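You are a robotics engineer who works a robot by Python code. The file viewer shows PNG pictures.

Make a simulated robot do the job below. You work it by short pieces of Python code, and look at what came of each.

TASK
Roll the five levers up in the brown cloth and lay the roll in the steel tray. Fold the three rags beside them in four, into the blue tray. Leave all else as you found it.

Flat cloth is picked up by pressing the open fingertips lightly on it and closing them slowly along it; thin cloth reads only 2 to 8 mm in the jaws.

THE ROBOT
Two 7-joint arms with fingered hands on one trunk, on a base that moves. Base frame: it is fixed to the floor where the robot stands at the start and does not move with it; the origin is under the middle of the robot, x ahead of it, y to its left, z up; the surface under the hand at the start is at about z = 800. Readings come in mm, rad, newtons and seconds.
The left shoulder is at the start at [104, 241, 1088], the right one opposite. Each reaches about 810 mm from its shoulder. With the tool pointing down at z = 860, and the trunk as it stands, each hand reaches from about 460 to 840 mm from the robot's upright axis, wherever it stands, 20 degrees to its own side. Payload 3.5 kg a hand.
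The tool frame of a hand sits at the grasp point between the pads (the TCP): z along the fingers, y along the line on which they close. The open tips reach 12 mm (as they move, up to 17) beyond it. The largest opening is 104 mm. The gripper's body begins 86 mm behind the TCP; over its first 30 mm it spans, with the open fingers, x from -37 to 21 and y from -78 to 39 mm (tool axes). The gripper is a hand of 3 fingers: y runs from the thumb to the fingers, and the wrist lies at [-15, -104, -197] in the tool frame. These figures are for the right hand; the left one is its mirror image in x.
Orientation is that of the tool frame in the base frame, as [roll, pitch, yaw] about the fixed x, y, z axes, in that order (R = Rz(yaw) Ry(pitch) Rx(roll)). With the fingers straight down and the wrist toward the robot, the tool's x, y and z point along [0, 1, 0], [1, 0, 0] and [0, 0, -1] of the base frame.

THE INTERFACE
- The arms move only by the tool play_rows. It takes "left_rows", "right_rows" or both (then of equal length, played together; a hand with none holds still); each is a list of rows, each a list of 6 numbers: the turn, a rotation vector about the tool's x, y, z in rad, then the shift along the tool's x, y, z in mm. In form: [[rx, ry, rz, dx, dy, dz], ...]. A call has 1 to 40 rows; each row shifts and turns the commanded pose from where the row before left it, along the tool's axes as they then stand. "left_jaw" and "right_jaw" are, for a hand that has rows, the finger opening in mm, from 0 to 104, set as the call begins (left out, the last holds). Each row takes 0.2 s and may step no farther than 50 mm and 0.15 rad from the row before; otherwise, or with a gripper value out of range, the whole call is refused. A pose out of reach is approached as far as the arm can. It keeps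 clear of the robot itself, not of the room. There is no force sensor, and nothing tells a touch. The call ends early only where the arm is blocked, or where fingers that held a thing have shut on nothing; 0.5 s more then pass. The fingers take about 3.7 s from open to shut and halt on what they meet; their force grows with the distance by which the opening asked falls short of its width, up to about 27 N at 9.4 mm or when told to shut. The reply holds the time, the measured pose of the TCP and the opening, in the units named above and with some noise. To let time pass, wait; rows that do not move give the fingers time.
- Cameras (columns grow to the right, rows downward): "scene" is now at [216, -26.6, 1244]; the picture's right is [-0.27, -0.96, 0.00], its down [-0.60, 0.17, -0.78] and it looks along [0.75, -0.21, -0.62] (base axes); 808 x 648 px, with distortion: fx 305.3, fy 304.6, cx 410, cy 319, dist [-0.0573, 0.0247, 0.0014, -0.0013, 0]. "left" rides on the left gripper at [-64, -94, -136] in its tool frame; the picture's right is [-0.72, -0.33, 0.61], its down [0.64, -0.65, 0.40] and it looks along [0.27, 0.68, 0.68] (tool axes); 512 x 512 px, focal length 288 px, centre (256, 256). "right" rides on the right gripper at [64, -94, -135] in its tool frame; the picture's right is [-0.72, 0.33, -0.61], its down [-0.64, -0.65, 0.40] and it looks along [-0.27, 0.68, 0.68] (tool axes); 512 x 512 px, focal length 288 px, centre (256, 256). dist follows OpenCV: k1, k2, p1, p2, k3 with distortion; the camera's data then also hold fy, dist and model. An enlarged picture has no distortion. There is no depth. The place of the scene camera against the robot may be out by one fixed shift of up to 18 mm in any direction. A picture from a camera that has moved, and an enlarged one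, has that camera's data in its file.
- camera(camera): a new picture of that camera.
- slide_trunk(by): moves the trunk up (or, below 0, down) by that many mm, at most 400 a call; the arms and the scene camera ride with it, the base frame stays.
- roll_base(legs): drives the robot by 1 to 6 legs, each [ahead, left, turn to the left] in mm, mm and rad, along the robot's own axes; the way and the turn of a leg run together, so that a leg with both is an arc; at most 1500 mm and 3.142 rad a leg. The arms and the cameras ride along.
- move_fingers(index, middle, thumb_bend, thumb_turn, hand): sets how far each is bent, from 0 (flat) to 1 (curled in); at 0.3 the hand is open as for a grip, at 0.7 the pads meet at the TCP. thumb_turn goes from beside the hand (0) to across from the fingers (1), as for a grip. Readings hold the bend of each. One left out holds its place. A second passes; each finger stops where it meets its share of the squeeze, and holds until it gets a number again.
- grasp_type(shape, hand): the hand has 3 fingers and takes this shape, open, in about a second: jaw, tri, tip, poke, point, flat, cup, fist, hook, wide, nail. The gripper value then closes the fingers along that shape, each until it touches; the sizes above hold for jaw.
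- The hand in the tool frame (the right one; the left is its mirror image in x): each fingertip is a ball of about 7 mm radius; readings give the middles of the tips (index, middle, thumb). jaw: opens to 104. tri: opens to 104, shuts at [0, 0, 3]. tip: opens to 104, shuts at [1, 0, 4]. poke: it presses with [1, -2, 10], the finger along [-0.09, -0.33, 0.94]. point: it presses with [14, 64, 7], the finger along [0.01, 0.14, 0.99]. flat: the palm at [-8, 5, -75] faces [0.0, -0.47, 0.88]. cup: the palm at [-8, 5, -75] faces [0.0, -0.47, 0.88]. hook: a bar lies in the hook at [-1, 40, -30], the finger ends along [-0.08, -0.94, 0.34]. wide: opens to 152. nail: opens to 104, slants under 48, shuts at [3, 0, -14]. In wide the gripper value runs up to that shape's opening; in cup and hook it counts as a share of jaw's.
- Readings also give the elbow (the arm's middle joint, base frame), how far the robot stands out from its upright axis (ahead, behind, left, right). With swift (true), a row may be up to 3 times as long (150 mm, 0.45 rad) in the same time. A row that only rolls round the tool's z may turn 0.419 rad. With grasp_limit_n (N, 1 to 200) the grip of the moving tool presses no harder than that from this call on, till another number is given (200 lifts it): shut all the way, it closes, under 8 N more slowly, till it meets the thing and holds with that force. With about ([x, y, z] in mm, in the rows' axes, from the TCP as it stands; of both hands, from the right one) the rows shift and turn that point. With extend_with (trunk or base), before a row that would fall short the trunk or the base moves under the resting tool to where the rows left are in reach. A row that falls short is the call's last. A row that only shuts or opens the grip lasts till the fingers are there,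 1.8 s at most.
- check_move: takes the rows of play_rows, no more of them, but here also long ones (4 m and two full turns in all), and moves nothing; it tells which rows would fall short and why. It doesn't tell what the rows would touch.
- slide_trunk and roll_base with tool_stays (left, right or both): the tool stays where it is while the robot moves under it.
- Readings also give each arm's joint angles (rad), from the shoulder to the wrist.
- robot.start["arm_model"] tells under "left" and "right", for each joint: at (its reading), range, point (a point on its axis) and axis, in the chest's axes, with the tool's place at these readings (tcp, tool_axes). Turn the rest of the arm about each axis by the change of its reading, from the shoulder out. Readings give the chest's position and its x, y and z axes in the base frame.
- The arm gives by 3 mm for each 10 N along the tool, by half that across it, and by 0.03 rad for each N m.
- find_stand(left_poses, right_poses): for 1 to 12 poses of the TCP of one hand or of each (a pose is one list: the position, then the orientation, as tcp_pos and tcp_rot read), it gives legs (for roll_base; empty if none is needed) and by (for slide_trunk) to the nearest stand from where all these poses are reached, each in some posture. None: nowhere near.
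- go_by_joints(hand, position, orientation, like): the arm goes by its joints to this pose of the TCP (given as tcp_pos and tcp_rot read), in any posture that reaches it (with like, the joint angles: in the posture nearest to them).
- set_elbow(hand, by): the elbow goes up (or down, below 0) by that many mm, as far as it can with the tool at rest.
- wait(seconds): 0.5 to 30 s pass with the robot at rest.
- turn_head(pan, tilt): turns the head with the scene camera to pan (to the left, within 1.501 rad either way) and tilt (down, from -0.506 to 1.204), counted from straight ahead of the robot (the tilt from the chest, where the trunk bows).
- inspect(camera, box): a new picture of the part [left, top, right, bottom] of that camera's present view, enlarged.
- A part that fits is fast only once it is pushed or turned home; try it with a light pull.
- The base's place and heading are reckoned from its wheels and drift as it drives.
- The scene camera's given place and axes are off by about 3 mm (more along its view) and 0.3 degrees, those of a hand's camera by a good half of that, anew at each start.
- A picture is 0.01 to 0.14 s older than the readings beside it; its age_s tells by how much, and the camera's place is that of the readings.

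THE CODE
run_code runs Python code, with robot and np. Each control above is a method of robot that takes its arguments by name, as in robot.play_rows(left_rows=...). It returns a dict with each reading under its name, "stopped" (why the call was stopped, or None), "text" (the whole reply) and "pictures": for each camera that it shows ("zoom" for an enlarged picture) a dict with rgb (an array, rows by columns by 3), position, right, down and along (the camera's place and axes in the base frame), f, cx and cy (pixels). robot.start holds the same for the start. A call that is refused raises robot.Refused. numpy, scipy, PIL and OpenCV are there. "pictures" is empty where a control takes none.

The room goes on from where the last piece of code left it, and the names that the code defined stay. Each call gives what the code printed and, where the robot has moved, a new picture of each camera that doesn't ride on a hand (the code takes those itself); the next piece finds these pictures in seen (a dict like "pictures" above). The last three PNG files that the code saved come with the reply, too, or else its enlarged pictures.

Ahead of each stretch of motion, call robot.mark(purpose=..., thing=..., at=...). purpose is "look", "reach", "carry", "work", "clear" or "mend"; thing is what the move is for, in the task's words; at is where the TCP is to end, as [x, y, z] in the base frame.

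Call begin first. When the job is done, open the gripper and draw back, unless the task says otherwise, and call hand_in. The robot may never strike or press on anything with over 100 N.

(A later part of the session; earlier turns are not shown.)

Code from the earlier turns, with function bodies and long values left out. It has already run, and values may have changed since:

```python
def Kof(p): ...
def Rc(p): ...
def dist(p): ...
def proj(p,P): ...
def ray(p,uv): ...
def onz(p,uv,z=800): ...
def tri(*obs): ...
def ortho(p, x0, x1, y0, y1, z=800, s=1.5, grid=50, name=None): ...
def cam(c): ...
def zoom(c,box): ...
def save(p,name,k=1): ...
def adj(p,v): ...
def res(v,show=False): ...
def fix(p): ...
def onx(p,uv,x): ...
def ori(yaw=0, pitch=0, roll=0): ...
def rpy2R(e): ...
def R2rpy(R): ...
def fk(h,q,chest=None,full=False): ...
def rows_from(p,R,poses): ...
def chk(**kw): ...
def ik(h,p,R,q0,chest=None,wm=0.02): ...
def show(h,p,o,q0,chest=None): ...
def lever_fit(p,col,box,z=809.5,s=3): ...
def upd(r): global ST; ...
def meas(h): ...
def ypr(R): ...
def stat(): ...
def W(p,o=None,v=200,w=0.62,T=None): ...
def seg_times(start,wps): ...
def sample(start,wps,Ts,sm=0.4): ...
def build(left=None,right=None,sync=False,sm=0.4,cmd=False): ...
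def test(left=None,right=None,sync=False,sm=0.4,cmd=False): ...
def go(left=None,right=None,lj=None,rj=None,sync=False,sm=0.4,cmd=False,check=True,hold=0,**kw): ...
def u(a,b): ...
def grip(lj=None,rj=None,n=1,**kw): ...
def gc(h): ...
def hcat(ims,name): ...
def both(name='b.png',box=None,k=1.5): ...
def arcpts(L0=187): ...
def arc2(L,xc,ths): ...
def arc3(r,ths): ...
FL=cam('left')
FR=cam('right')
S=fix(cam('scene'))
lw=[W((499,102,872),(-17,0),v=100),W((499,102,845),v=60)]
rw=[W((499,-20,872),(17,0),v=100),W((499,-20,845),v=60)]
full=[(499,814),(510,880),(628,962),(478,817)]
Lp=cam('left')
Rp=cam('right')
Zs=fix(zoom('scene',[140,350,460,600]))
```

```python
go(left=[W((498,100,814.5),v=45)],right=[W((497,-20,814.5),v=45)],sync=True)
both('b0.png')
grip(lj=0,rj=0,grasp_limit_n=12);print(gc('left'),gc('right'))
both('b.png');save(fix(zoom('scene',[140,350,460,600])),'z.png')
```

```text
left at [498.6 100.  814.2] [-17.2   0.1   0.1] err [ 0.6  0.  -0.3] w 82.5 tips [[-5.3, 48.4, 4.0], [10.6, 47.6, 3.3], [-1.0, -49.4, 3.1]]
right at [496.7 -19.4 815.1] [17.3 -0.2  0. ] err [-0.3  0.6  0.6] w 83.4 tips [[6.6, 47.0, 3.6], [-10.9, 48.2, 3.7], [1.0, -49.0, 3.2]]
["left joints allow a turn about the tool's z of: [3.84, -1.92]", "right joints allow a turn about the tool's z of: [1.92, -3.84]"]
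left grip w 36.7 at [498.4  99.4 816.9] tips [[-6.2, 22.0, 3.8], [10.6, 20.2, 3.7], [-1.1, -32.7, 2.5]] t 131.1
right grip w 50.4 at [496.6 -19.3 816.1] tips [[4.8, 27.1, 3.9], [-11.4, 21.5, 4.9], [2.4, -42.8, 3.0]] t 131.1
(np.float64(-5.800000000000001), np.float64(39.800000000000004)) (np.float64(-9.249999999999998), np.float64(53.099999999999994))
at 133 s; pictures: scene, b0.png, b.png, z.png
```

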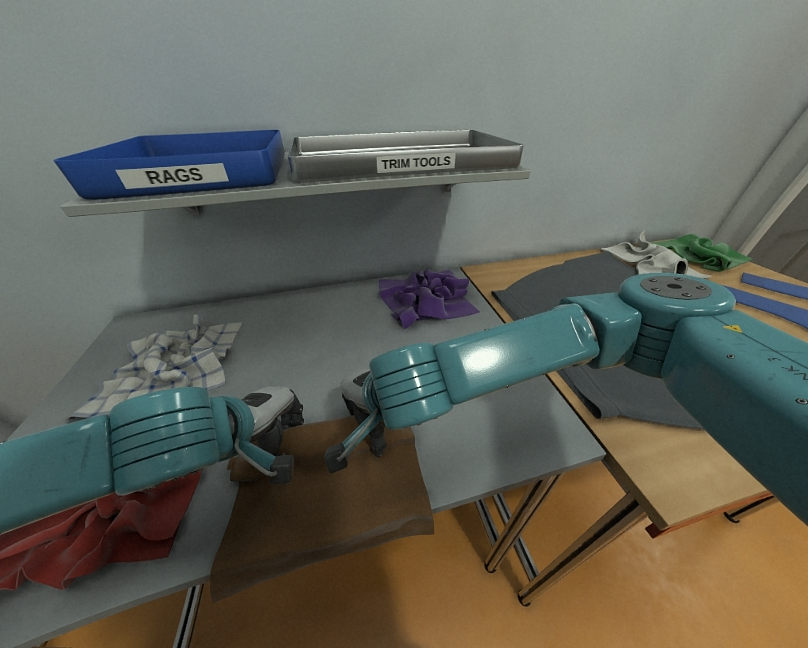

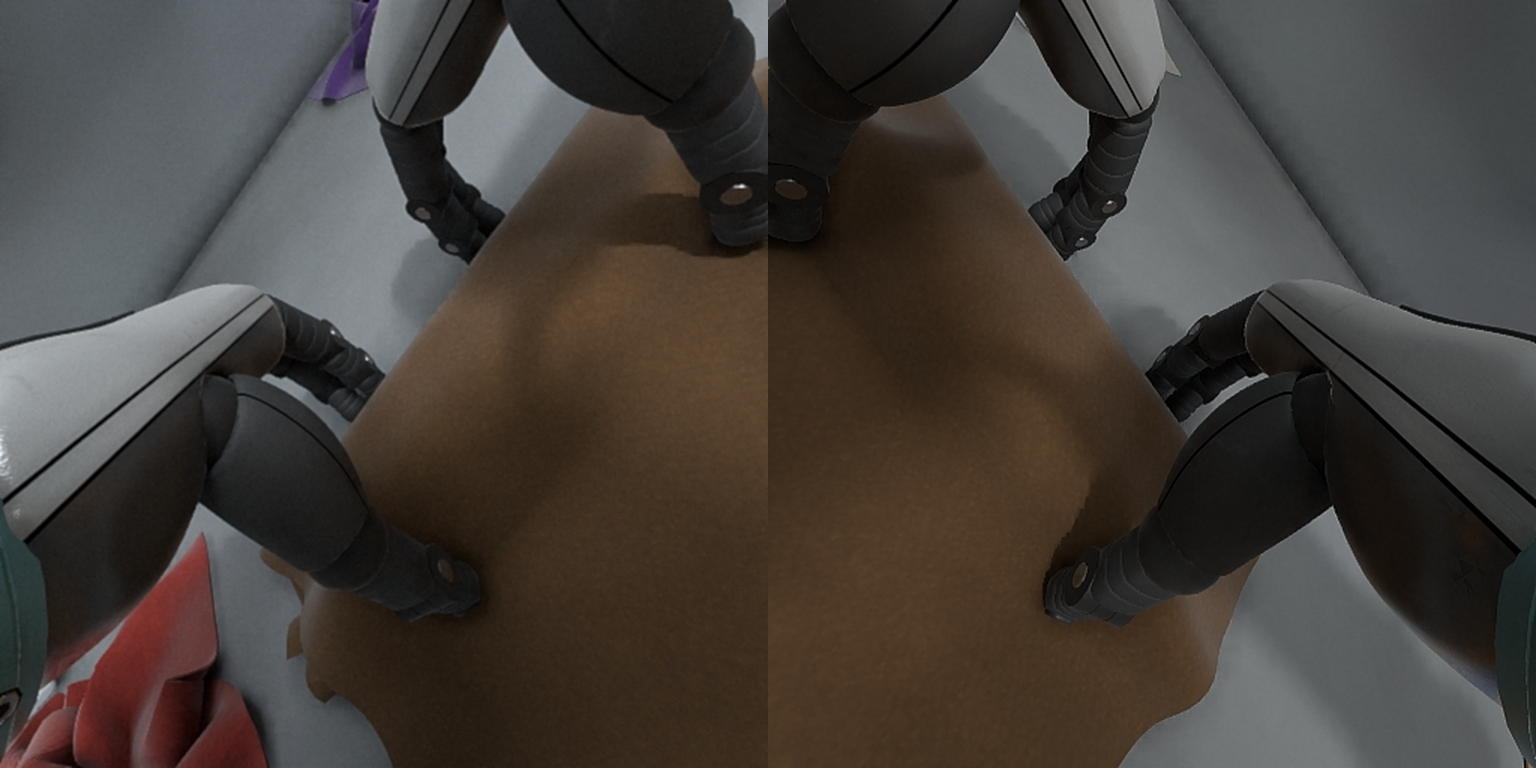

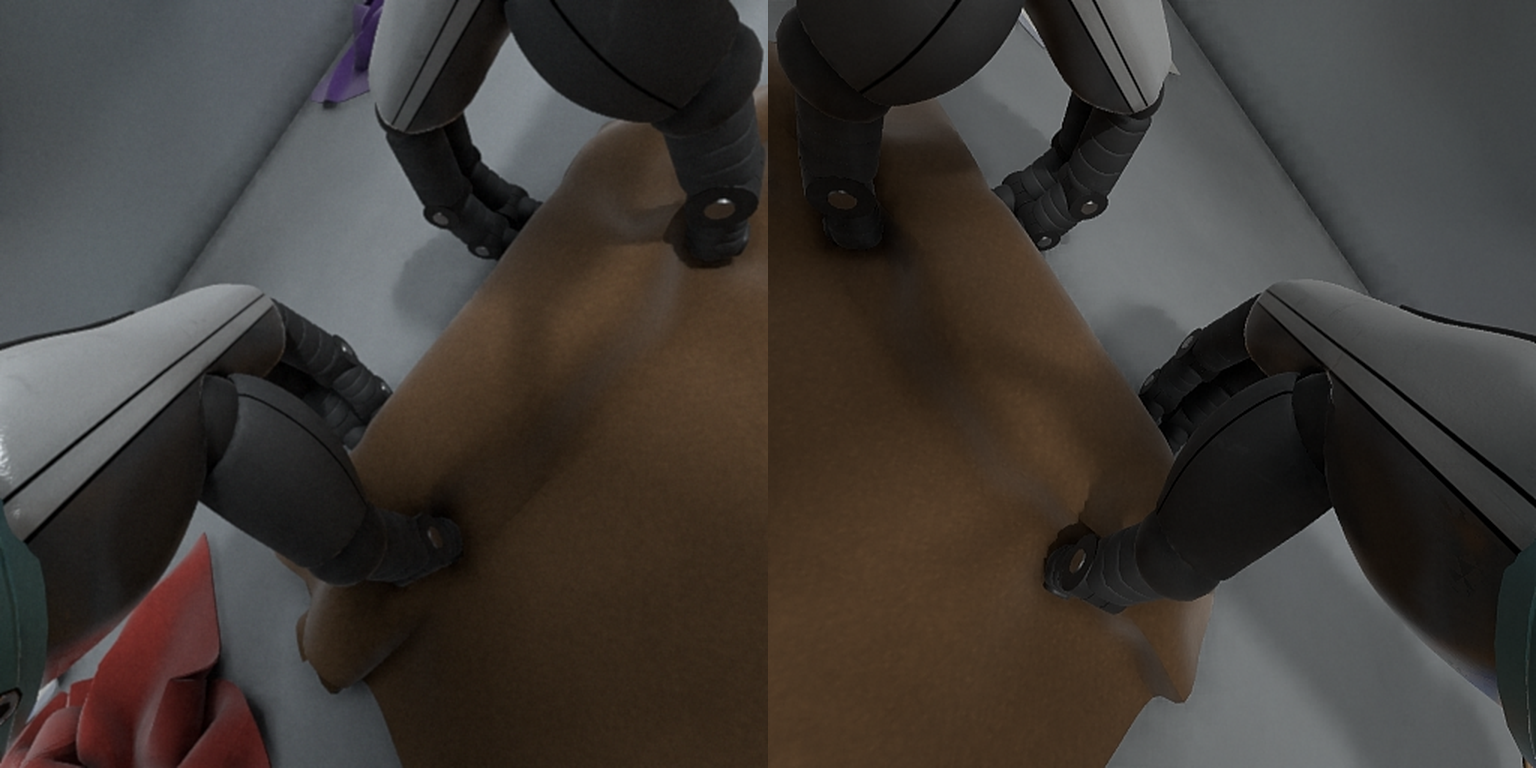

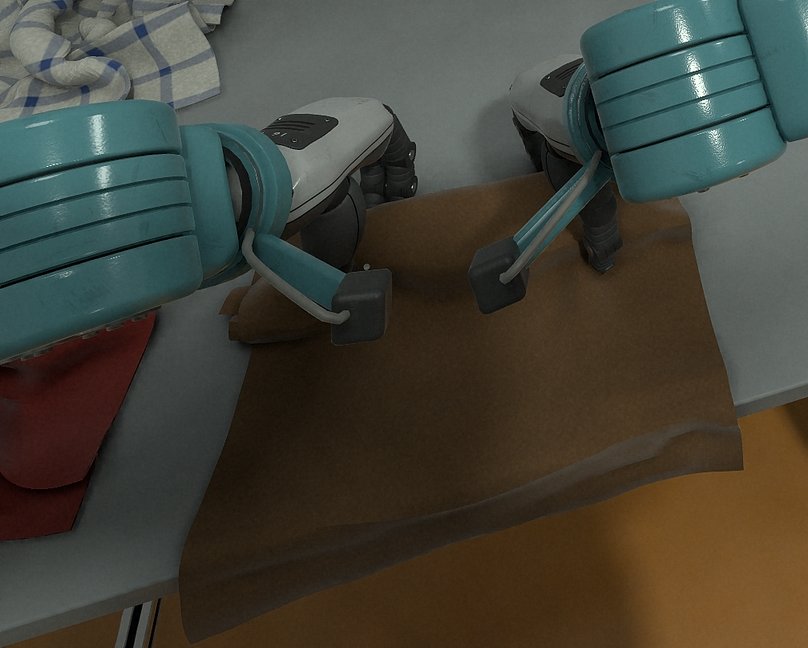

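```python
robot.mark(purpose='work',thing='wrapped levers, winding the tail under',at=[500,-20,845])
go(left=[W((500,100,843),v=40)],right=[W((499,-20,843),v=40)],sync=True,cmd=True);print(gc('left'),gc('right'))
both('b.png');save(fix(zoom('scene',[140,350,460,600])),'z.png')
```

```text
left at [500.6  99.5 842.8] [-17.2   0.2   0.1] err [ 0.6 -0.5 -0.2] w 8.1 tips [[-6.2, 7.6, 2.2], [10.5, 2.5, 2.4], [-0.9, -15.5, 3.8]]
right at [499.  -20.2 842.9] [17.3 -0.2  0. ] err [ 0.  -0.2 -0.1] w 10.1 tips [[6.3, 6.9, 3.9], [-10.9, -0.3, 3.2], [1.0, -16.9, 2.0]]
["left joints allow a turn about the tool's z of: [3.84, -1.92]", "right joints allow a turn about the tool's z of: [1.396, -3.84]"]
(np.float64(-5.225), np.float64(6.550000000000001)) (np.float64(-6.799999999999999), np.float64(6.199999999999999))
at 138 s; pictures: scene, b.png, z.png
```

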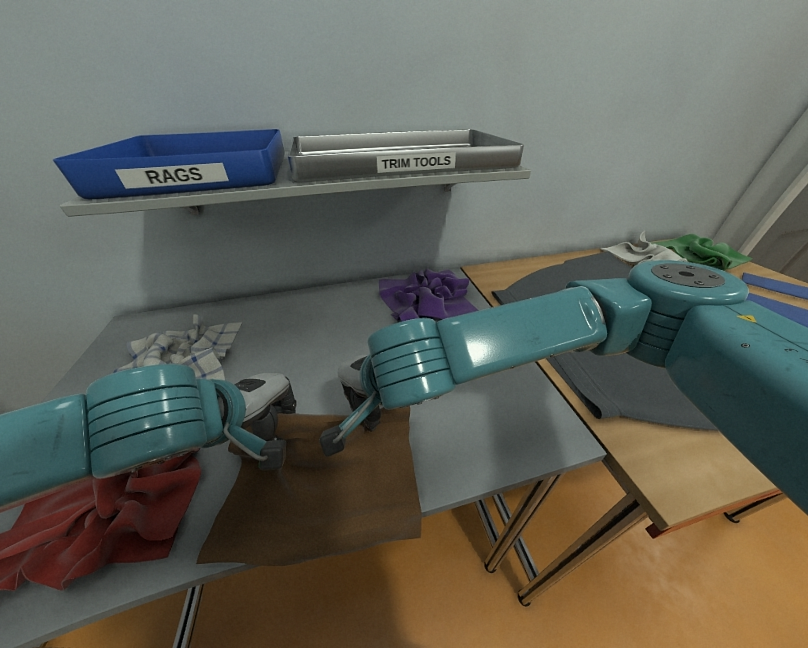

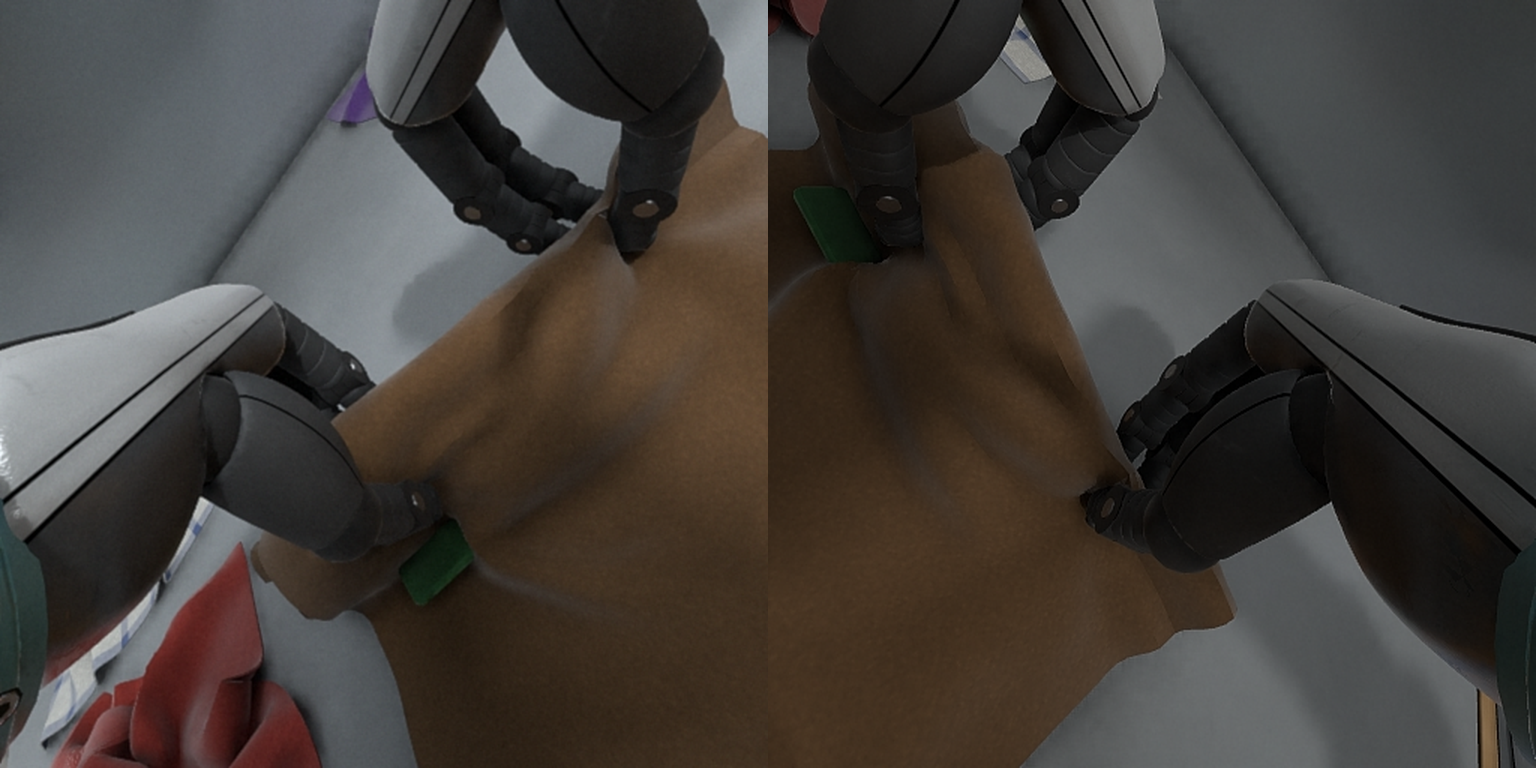

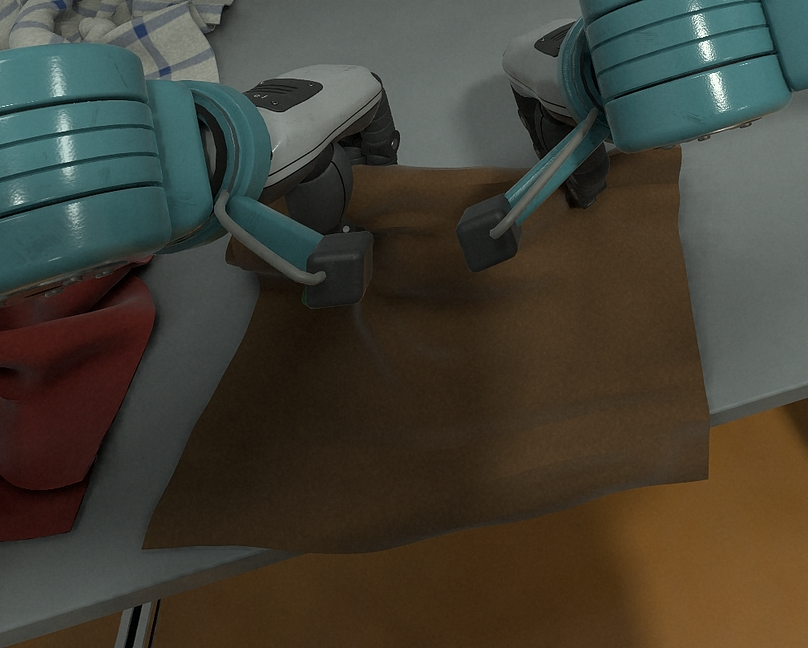

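```python
save(zoom('left',[150,230,390,470]),'l.png',2)
save(zoom('right',[0,40,240,280]),'r.png',2)
save(zoom('scene',[215,385,430,500]),'z.png',1.3)
stat()
```

```text
left [500.6  99.5 842.8] [-17.2   0.2   0.1] w 8.1 tips [[-6.2, 7.6, 2.2], [10.5, 2.5, 2.4], [-0.9, -15.5, 3.8]] q [1.573, 0.721, -1.478, 2.189, 0.785, -1.367, 1.203] elb [344.0, 418.0, 1031.0]
right [499.  -20.2 842.9] [17.3 -0.2  0. ] w 10.1 tips [[6.3, 6.9, 3.9], [-10.9, -0.3, 3.2], [1.0, -16.9, 2.0]] q [1.698, 0.445, -1.613, 2.054, 0.81, -1.389, 1.381] elb [387.0, -345.0, 1053.0]
t 135.7 base [1.8, -1.3, 0.0] chest [85.6, -0.0, 1091.3] [0.9714, 0.0, -0.2375] trunk [-186.0, 568.0]
at 142 s; pictures: l.png, r.png, z.png
```

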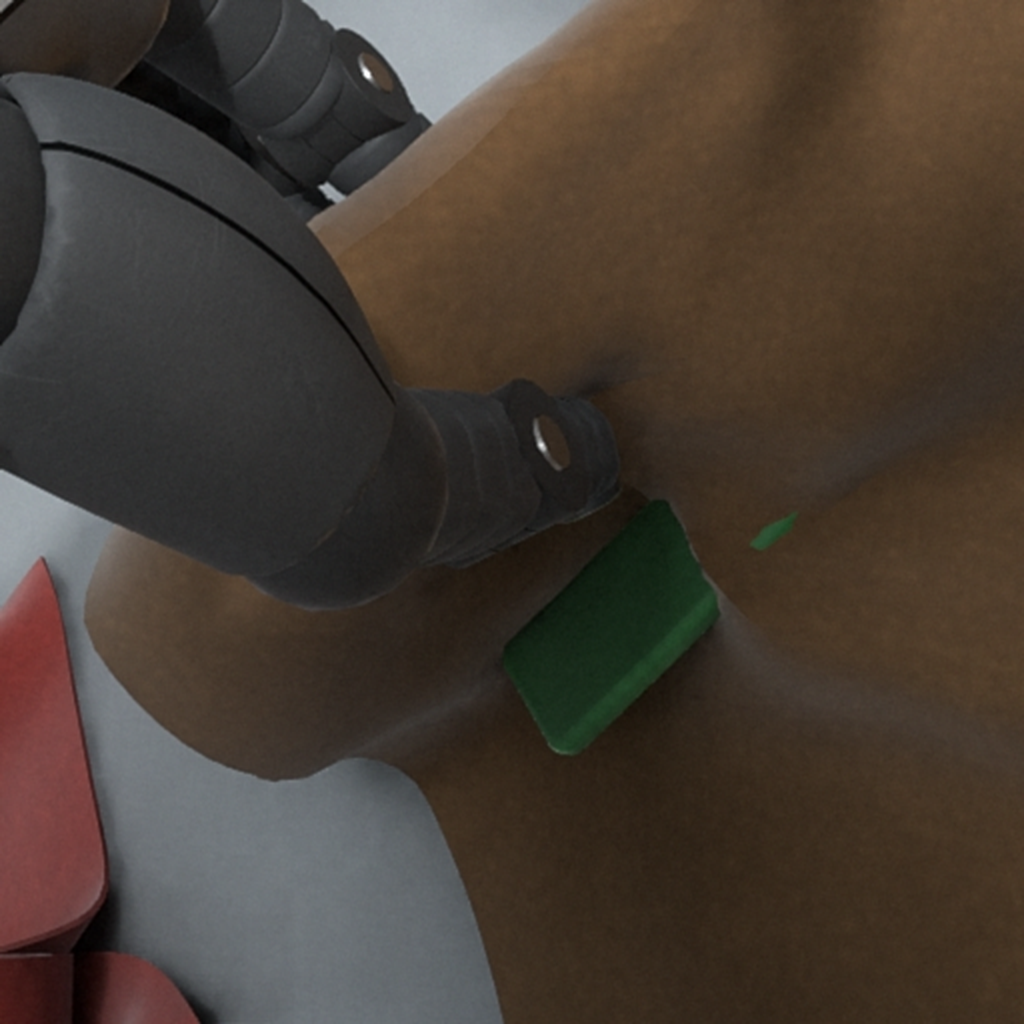

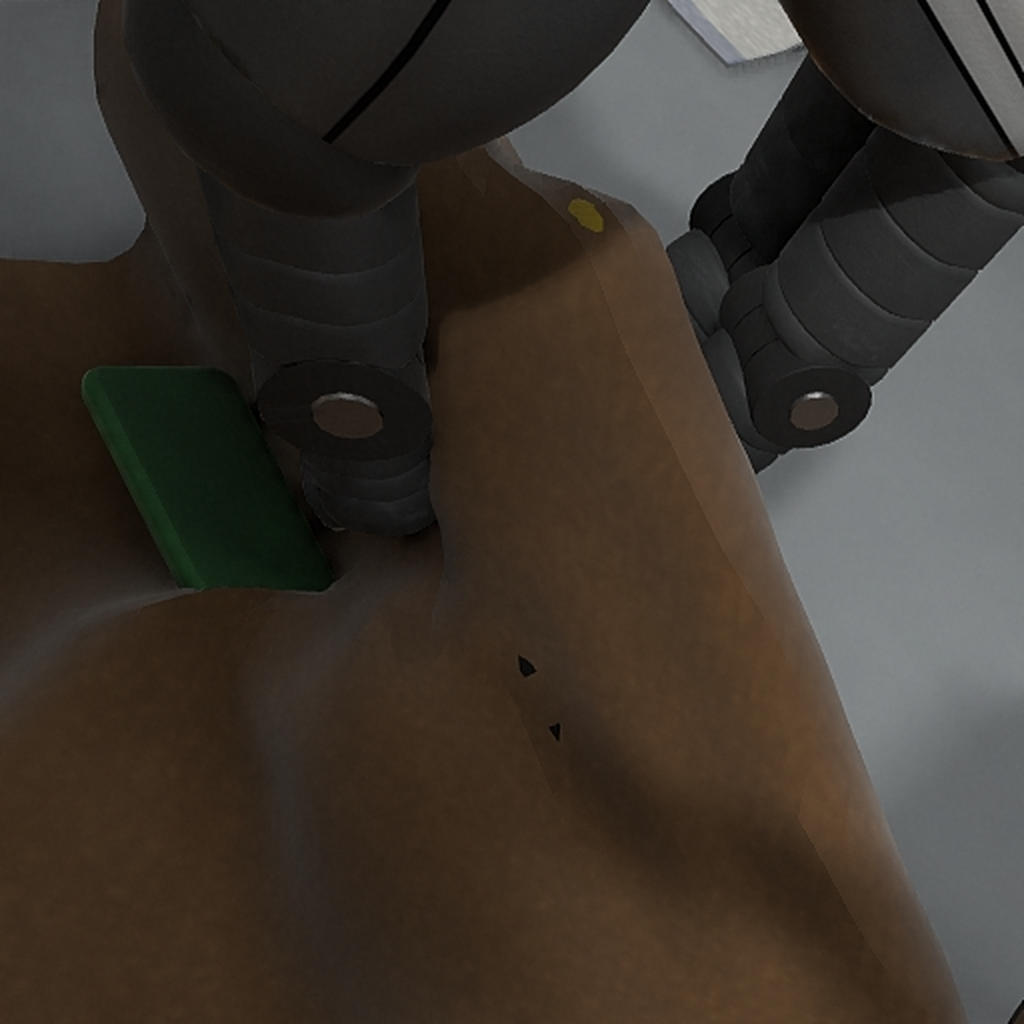

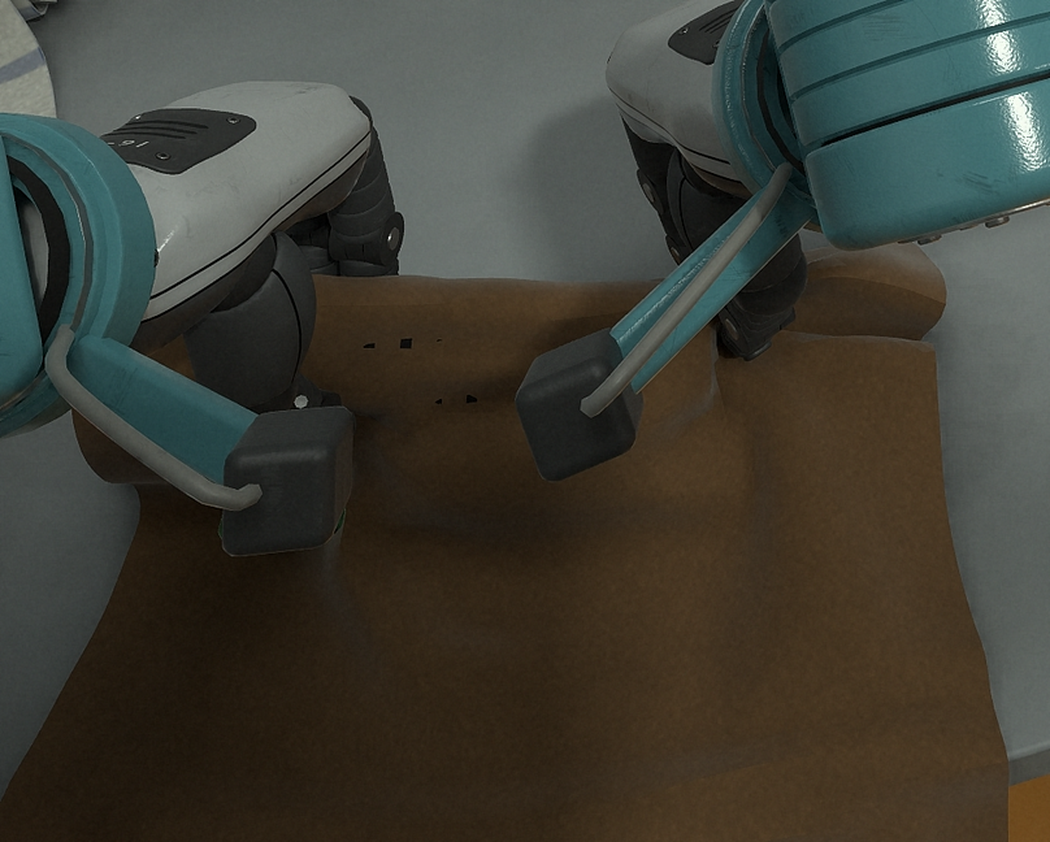

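```python
robot.mark(purpose='mend',thing='wrapped levers',at=[499,-20,828])
go(left=[W((500,100,828),T=1.0)],right=[W((499,-20,828),T=1.0)],sync=True,cmd=True,lj=45,rj=45,sm=0.2,check=False,hold=1)
both('b0.png')
go(left=[W((500,100,835),T=0.8),W((500,135,885),(-12,-10),v=80)],right=[W((499,-20,835),T=0.8),W((499,-60,885),(12,-10),v=80)],sync=True,cmd=True,lj=70,rj=70)
both('b.png');save(fix(zoom('scene',[170,370,450,570])),'z.png',1.3)
```

```text
left at [500.7  99.9 827.9] [-17.2   0.1   0.1] err [ 0.7 -0.1 -0.1] w 44.2 tips [[-6.0, 30.5, 4.6], [10.4, 28.9, 4.7], [-0.6, -32.1, 3.0]]
right at [498.8 -19.5 828.5] [17.3 -0.1  0.1] err [-0.2  0.5  0.5] w 44.7 tips [[6.0, 30.0, 3.6], [-10.5, 30.4, 4.3], [-0.4, -31.3, 2.8]]
["left joints allow a turn about the tool's z of: [3.84, -1.92]", "right joints allow a turn about the tool's z of: [1.396, -3.84]"]
left at [500.3 134.3 885.3] [-11.8 -10.3   0.1] err [ 0.3 -0.7  0.3] w 68.9 tips [[-5.4, 40.8, 4.3], [11.5, 42.7, 3.5], [-0.4, -42.8, 3.0]]
right at [498.5 -59.6 886.2] [11.8 -9.9 -0.1] err [-0.5  0.4  1.2] w 68.4 tips [[5.9, 41.9, 3.7], [-10.7, 41.1, 4.3], [1.0, -42.8, 3.1]]
["left joints allow a turn about the tool's z of: [3.491, -2.443]", "right joints allow a turn about the tool's z of: [2.443, -2.793]"]
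at 150 s; pictures: scene, b0.png, b.png, z.png
```

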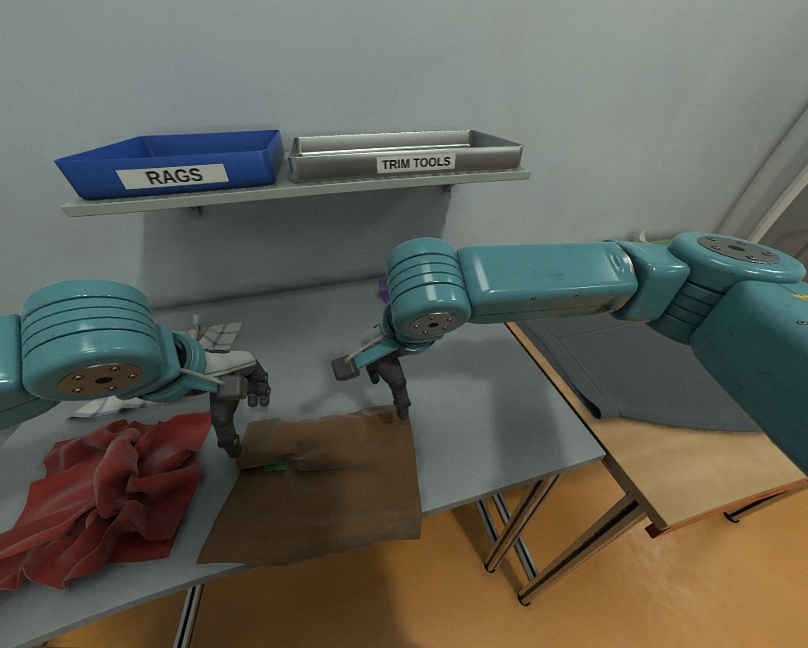

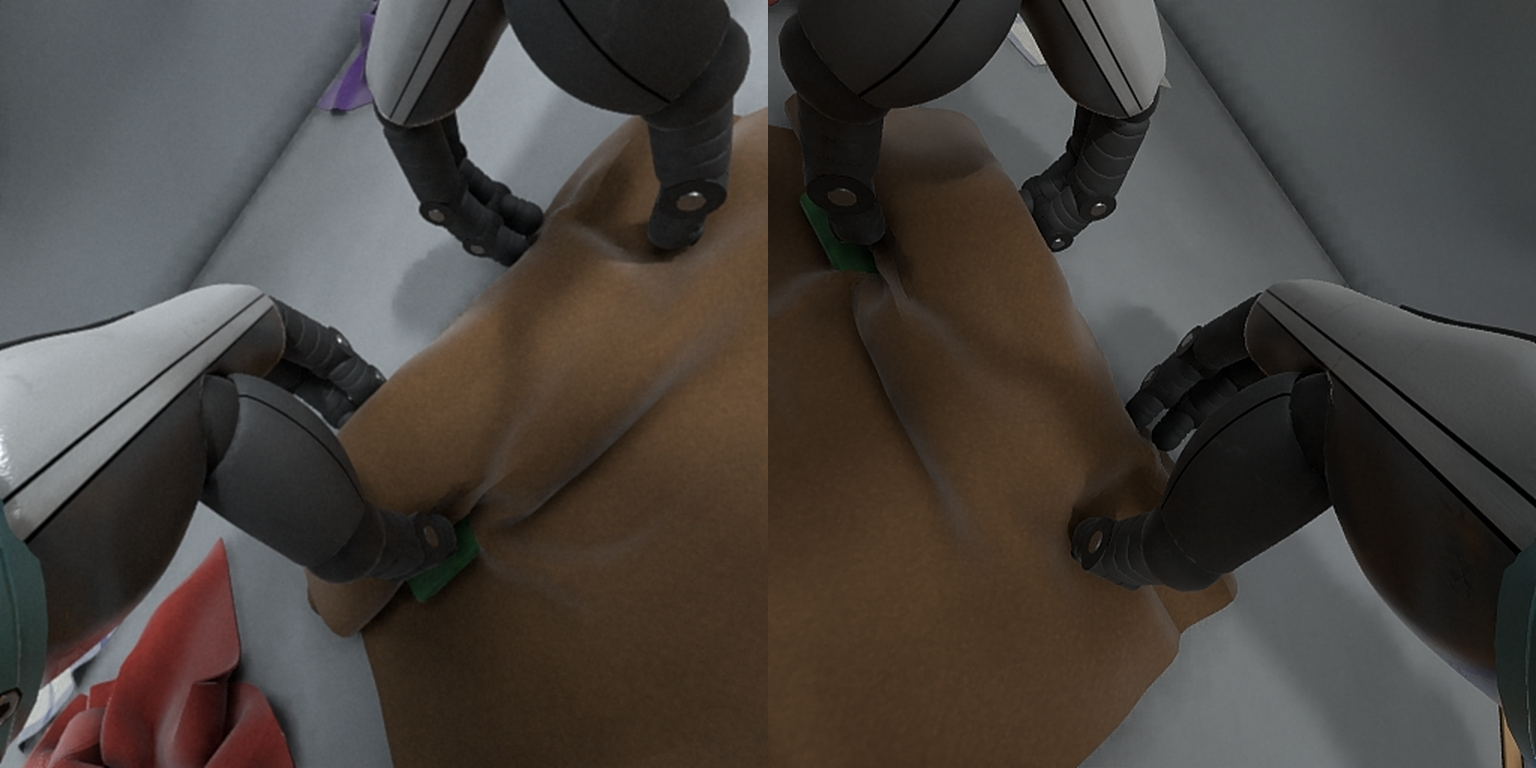

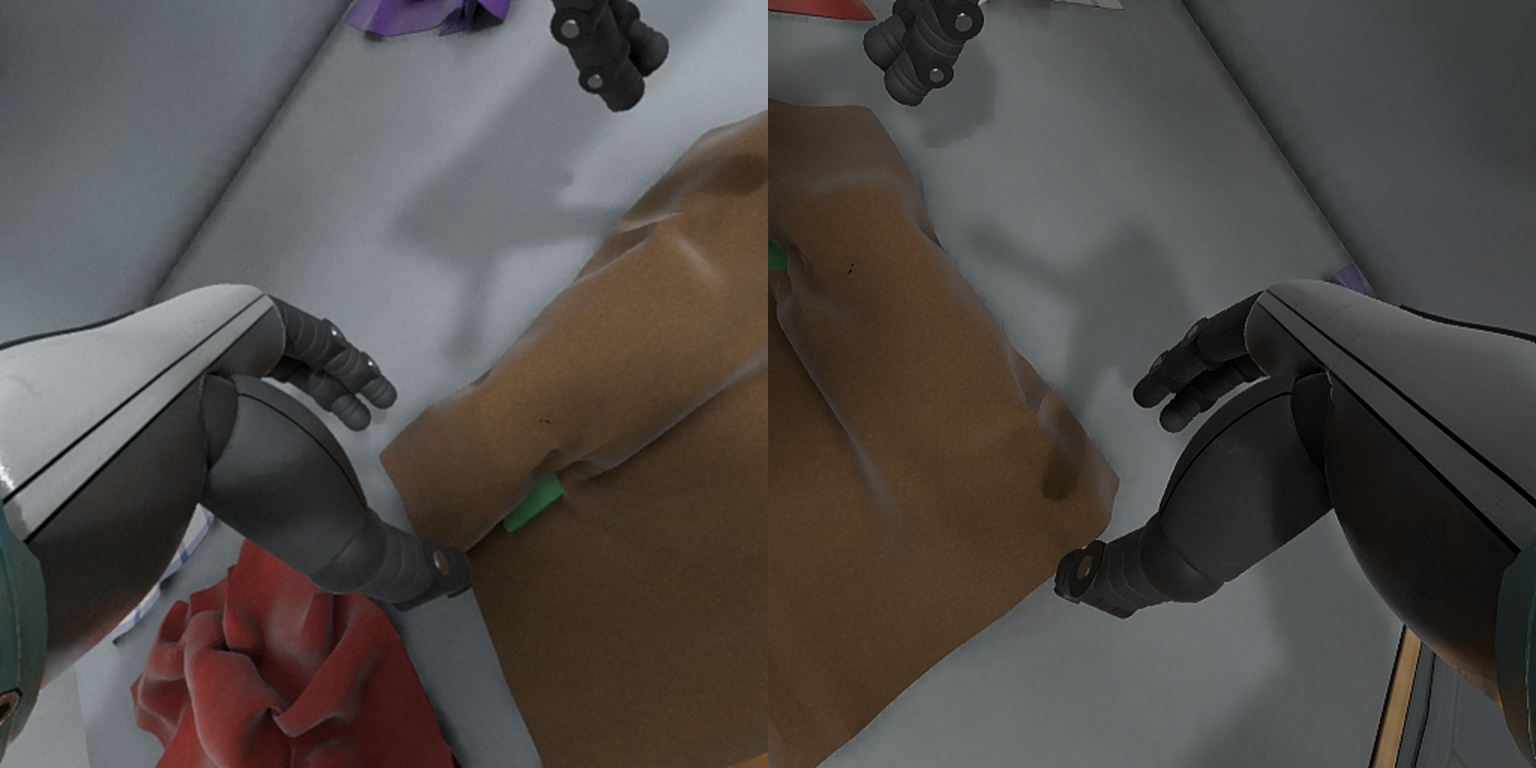

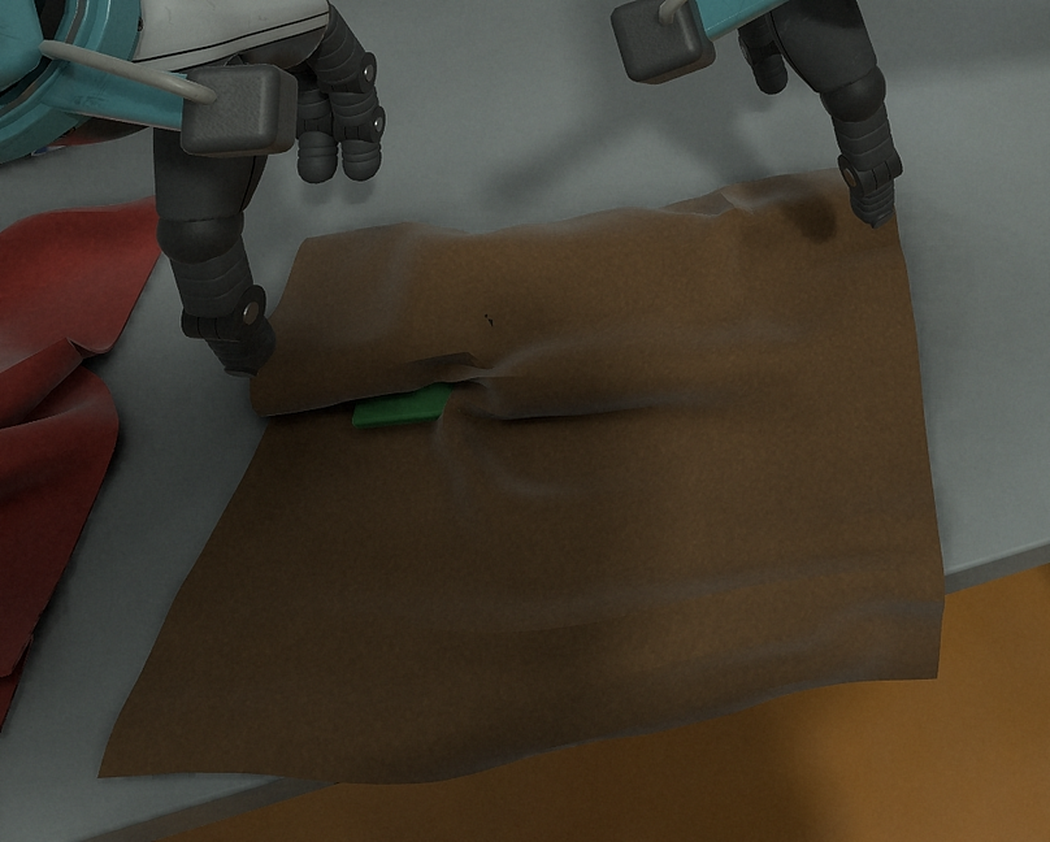

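```python
Zs=fix(zoom('scene',[235,435,325,505]));Zl=zoom('left',[290,270,420,400])
save(Zs,'z.png');save(Zl,'l.png',1.5)
Lp=cam('left');Rp=cam('right');Zs2=fix(zoom('scene',[170,370,450,570]))
hcat([ortho(p,330,570,-110,210,z=807,s=2.4,grid=20) for p in(Zs2,Lp)],'o1.png')
```

```text
at 150 s; pictures: z.png, l.png, o1.png
```

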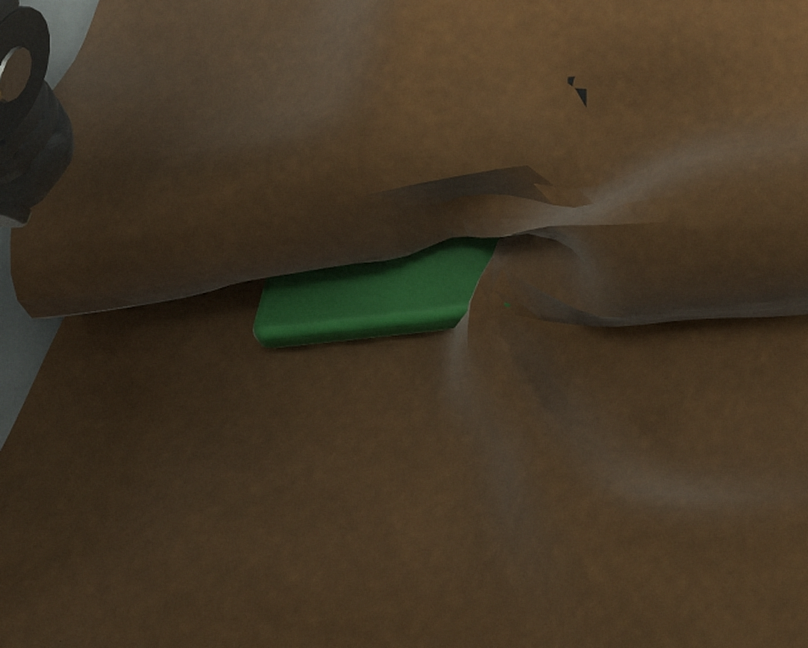

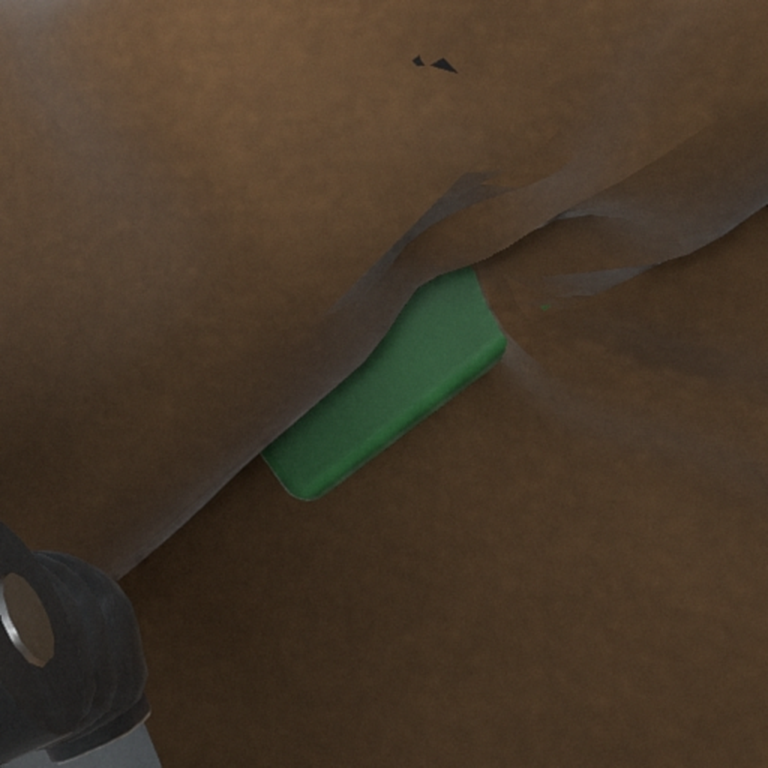

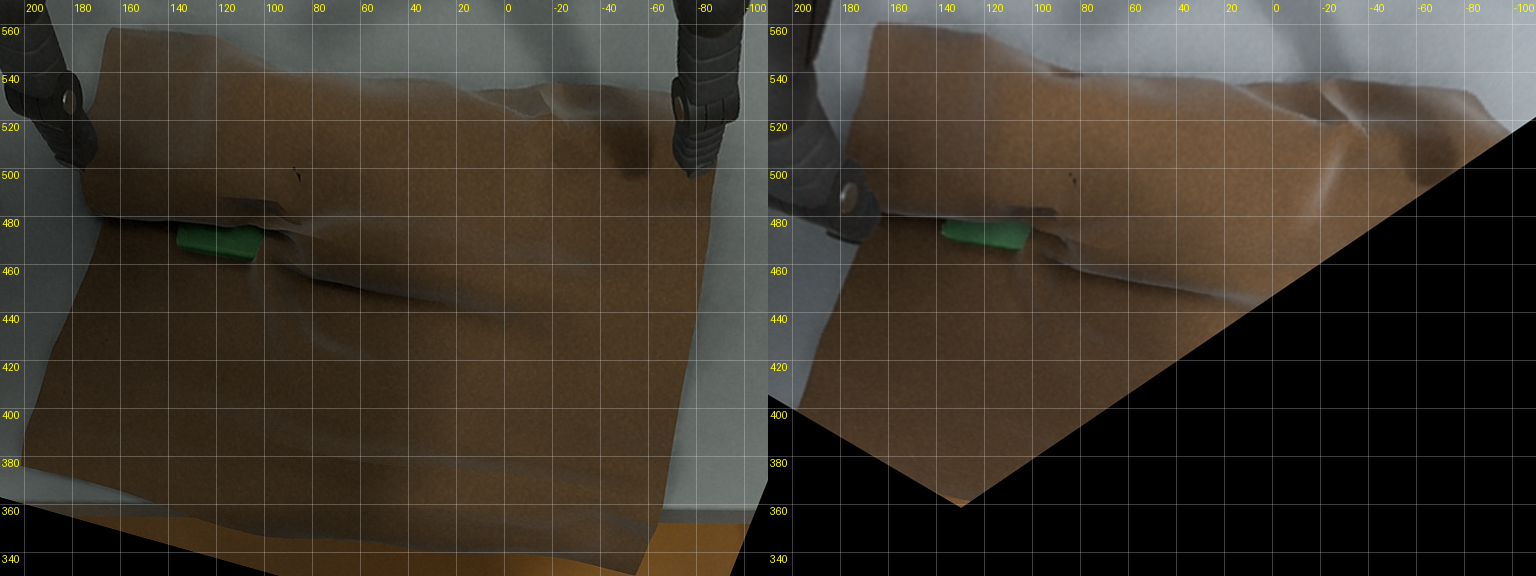

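```python
robot.mark(purpose='mend',thing='green lever blade',at=[463,153,812])
go(left=[W((464,154,860),(-96,2)),W((463.5,153,830),v=60)],right=[W((499,-130,890),(12,-10))],lj=0,grasp_limit_n=8)
both('b.png');Lp=cam('left');ortho(Lp,420,530,70,200,z=808,s=5,grid=10,name='o1.png')
```

```text
left at [463.9 153.1 829.2] [-96.    2.   -0.2] err [ 0.4  0.1 -0.8] w 0.0 tips [[-6.6, 0.2, 2.6], [11.5, 0.8, 4.3], [0.9, -9.3, 2.4]]
right at [ 499.4 -130.2  889.1] [11.8 -9.9 -0.2] err [ 0.4 -0.2 -0.9] w 68.4 tips [[5.9, 41.9, 3.7], [-10.7, 41.1, 4.3], [1.0, -42.8, 3.1]]
["left joints allow a turn about the tool's z of: [2.618, -3.142]", "right joints allow a turn about the tool's z of: [2.443, -3.491]"]
at 154 s; pictures: scene, b.png, o1.png
```

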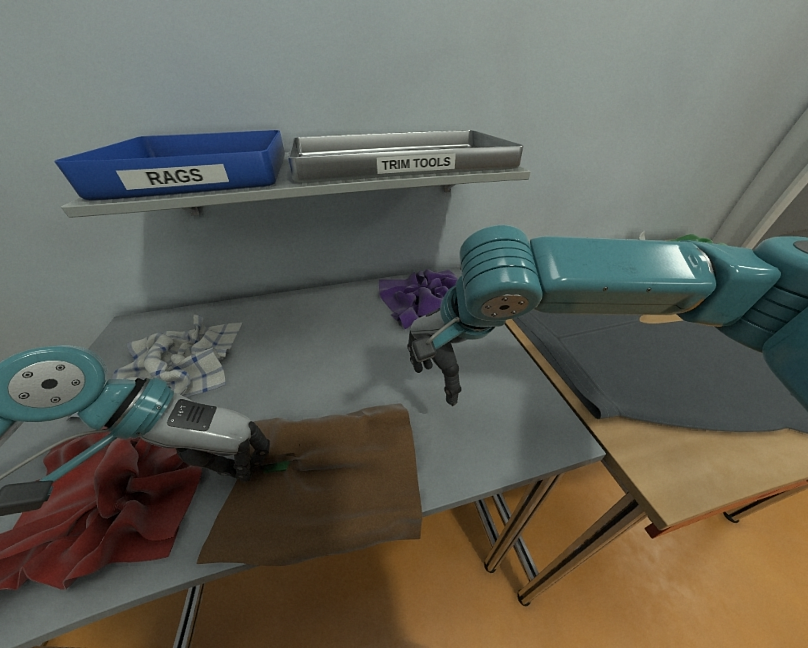

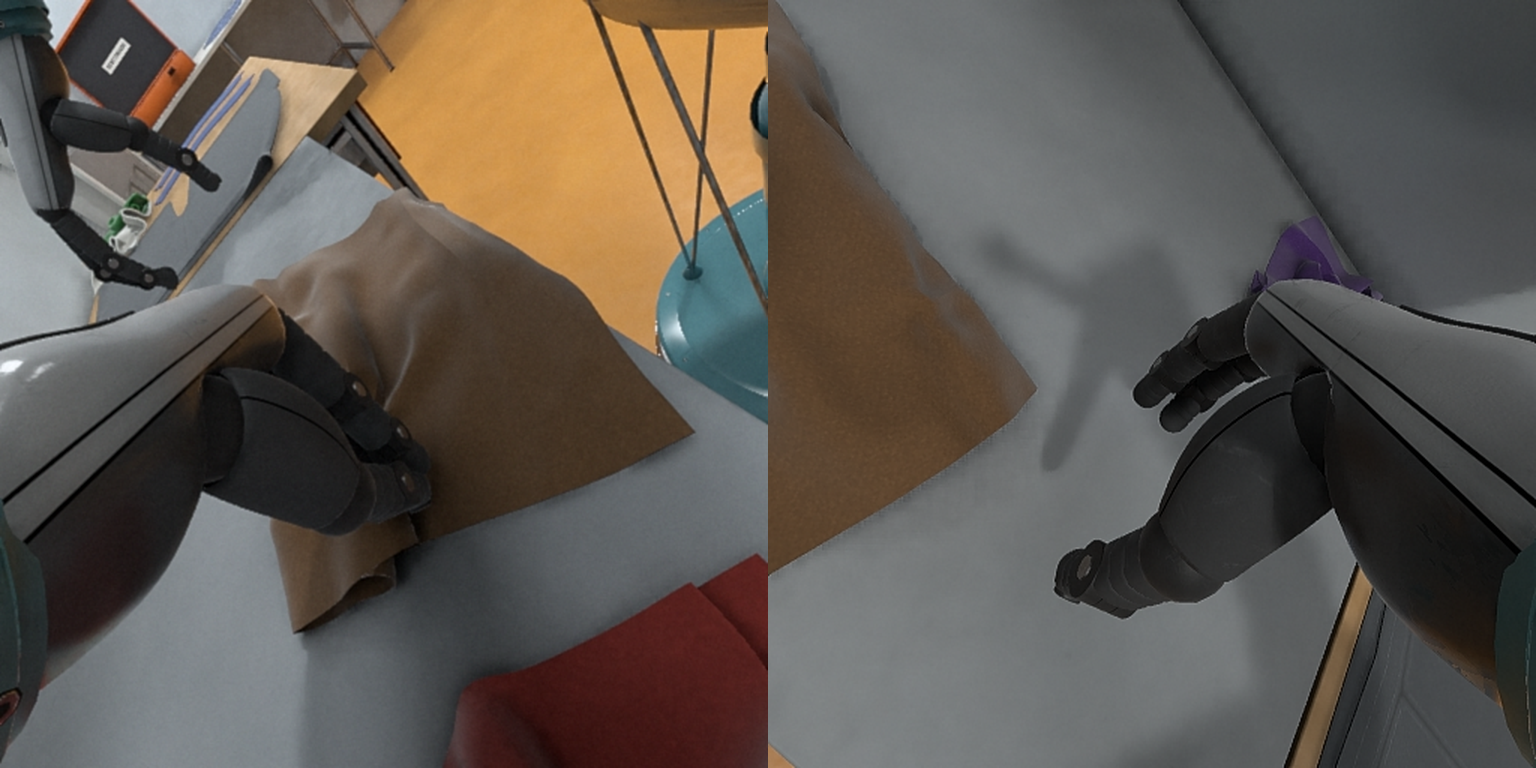

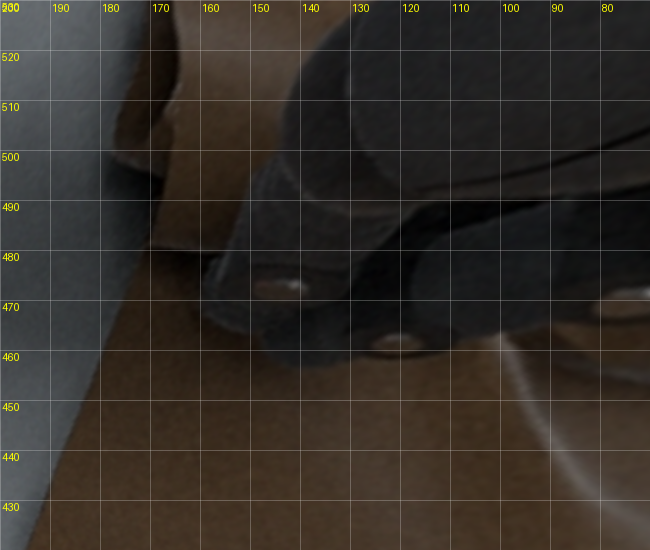

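```python
go(left=[W((463.5,156,812),(-96,3),v=35)],sm=0.2)
save(fix(zoom('scene',[215,425,335,515])),'z0.png')
go(left=[W((461,134,812),T=1.4)],lj=40,cmd=True,sm=0.2,hold=1)
both('b.png');save(fix(zoom('scene',[170,370,450,570])),'z.png',1.3)
```

```text
left at [463.7 156.3 813.1] [-96.    3.1   0.1] err [0.2 0.3 1.1] w 0.0 tips [[-5.9, -2.1, 2.2], [11.3, 0.0, 3.1], [2.1, -8.7, 3.0]]
["left joints allow a turn about the tool's z of: [2.618, -3.142]"]
left at [460.6 134.4 813.1] [-96.    3.2   0.2] err [-0.4  0.4  1.1] w 30.8 tips [[-6.1, 19.7, 4.2], [11.7, 23.5, 4.1], [-0.3, -20.9, 1.5]]
["left joints allow a turn about the tool's z of: [2.618, -3.142]"]
at 160 s; pictures: scene, z0.png, b.png, z.png
```

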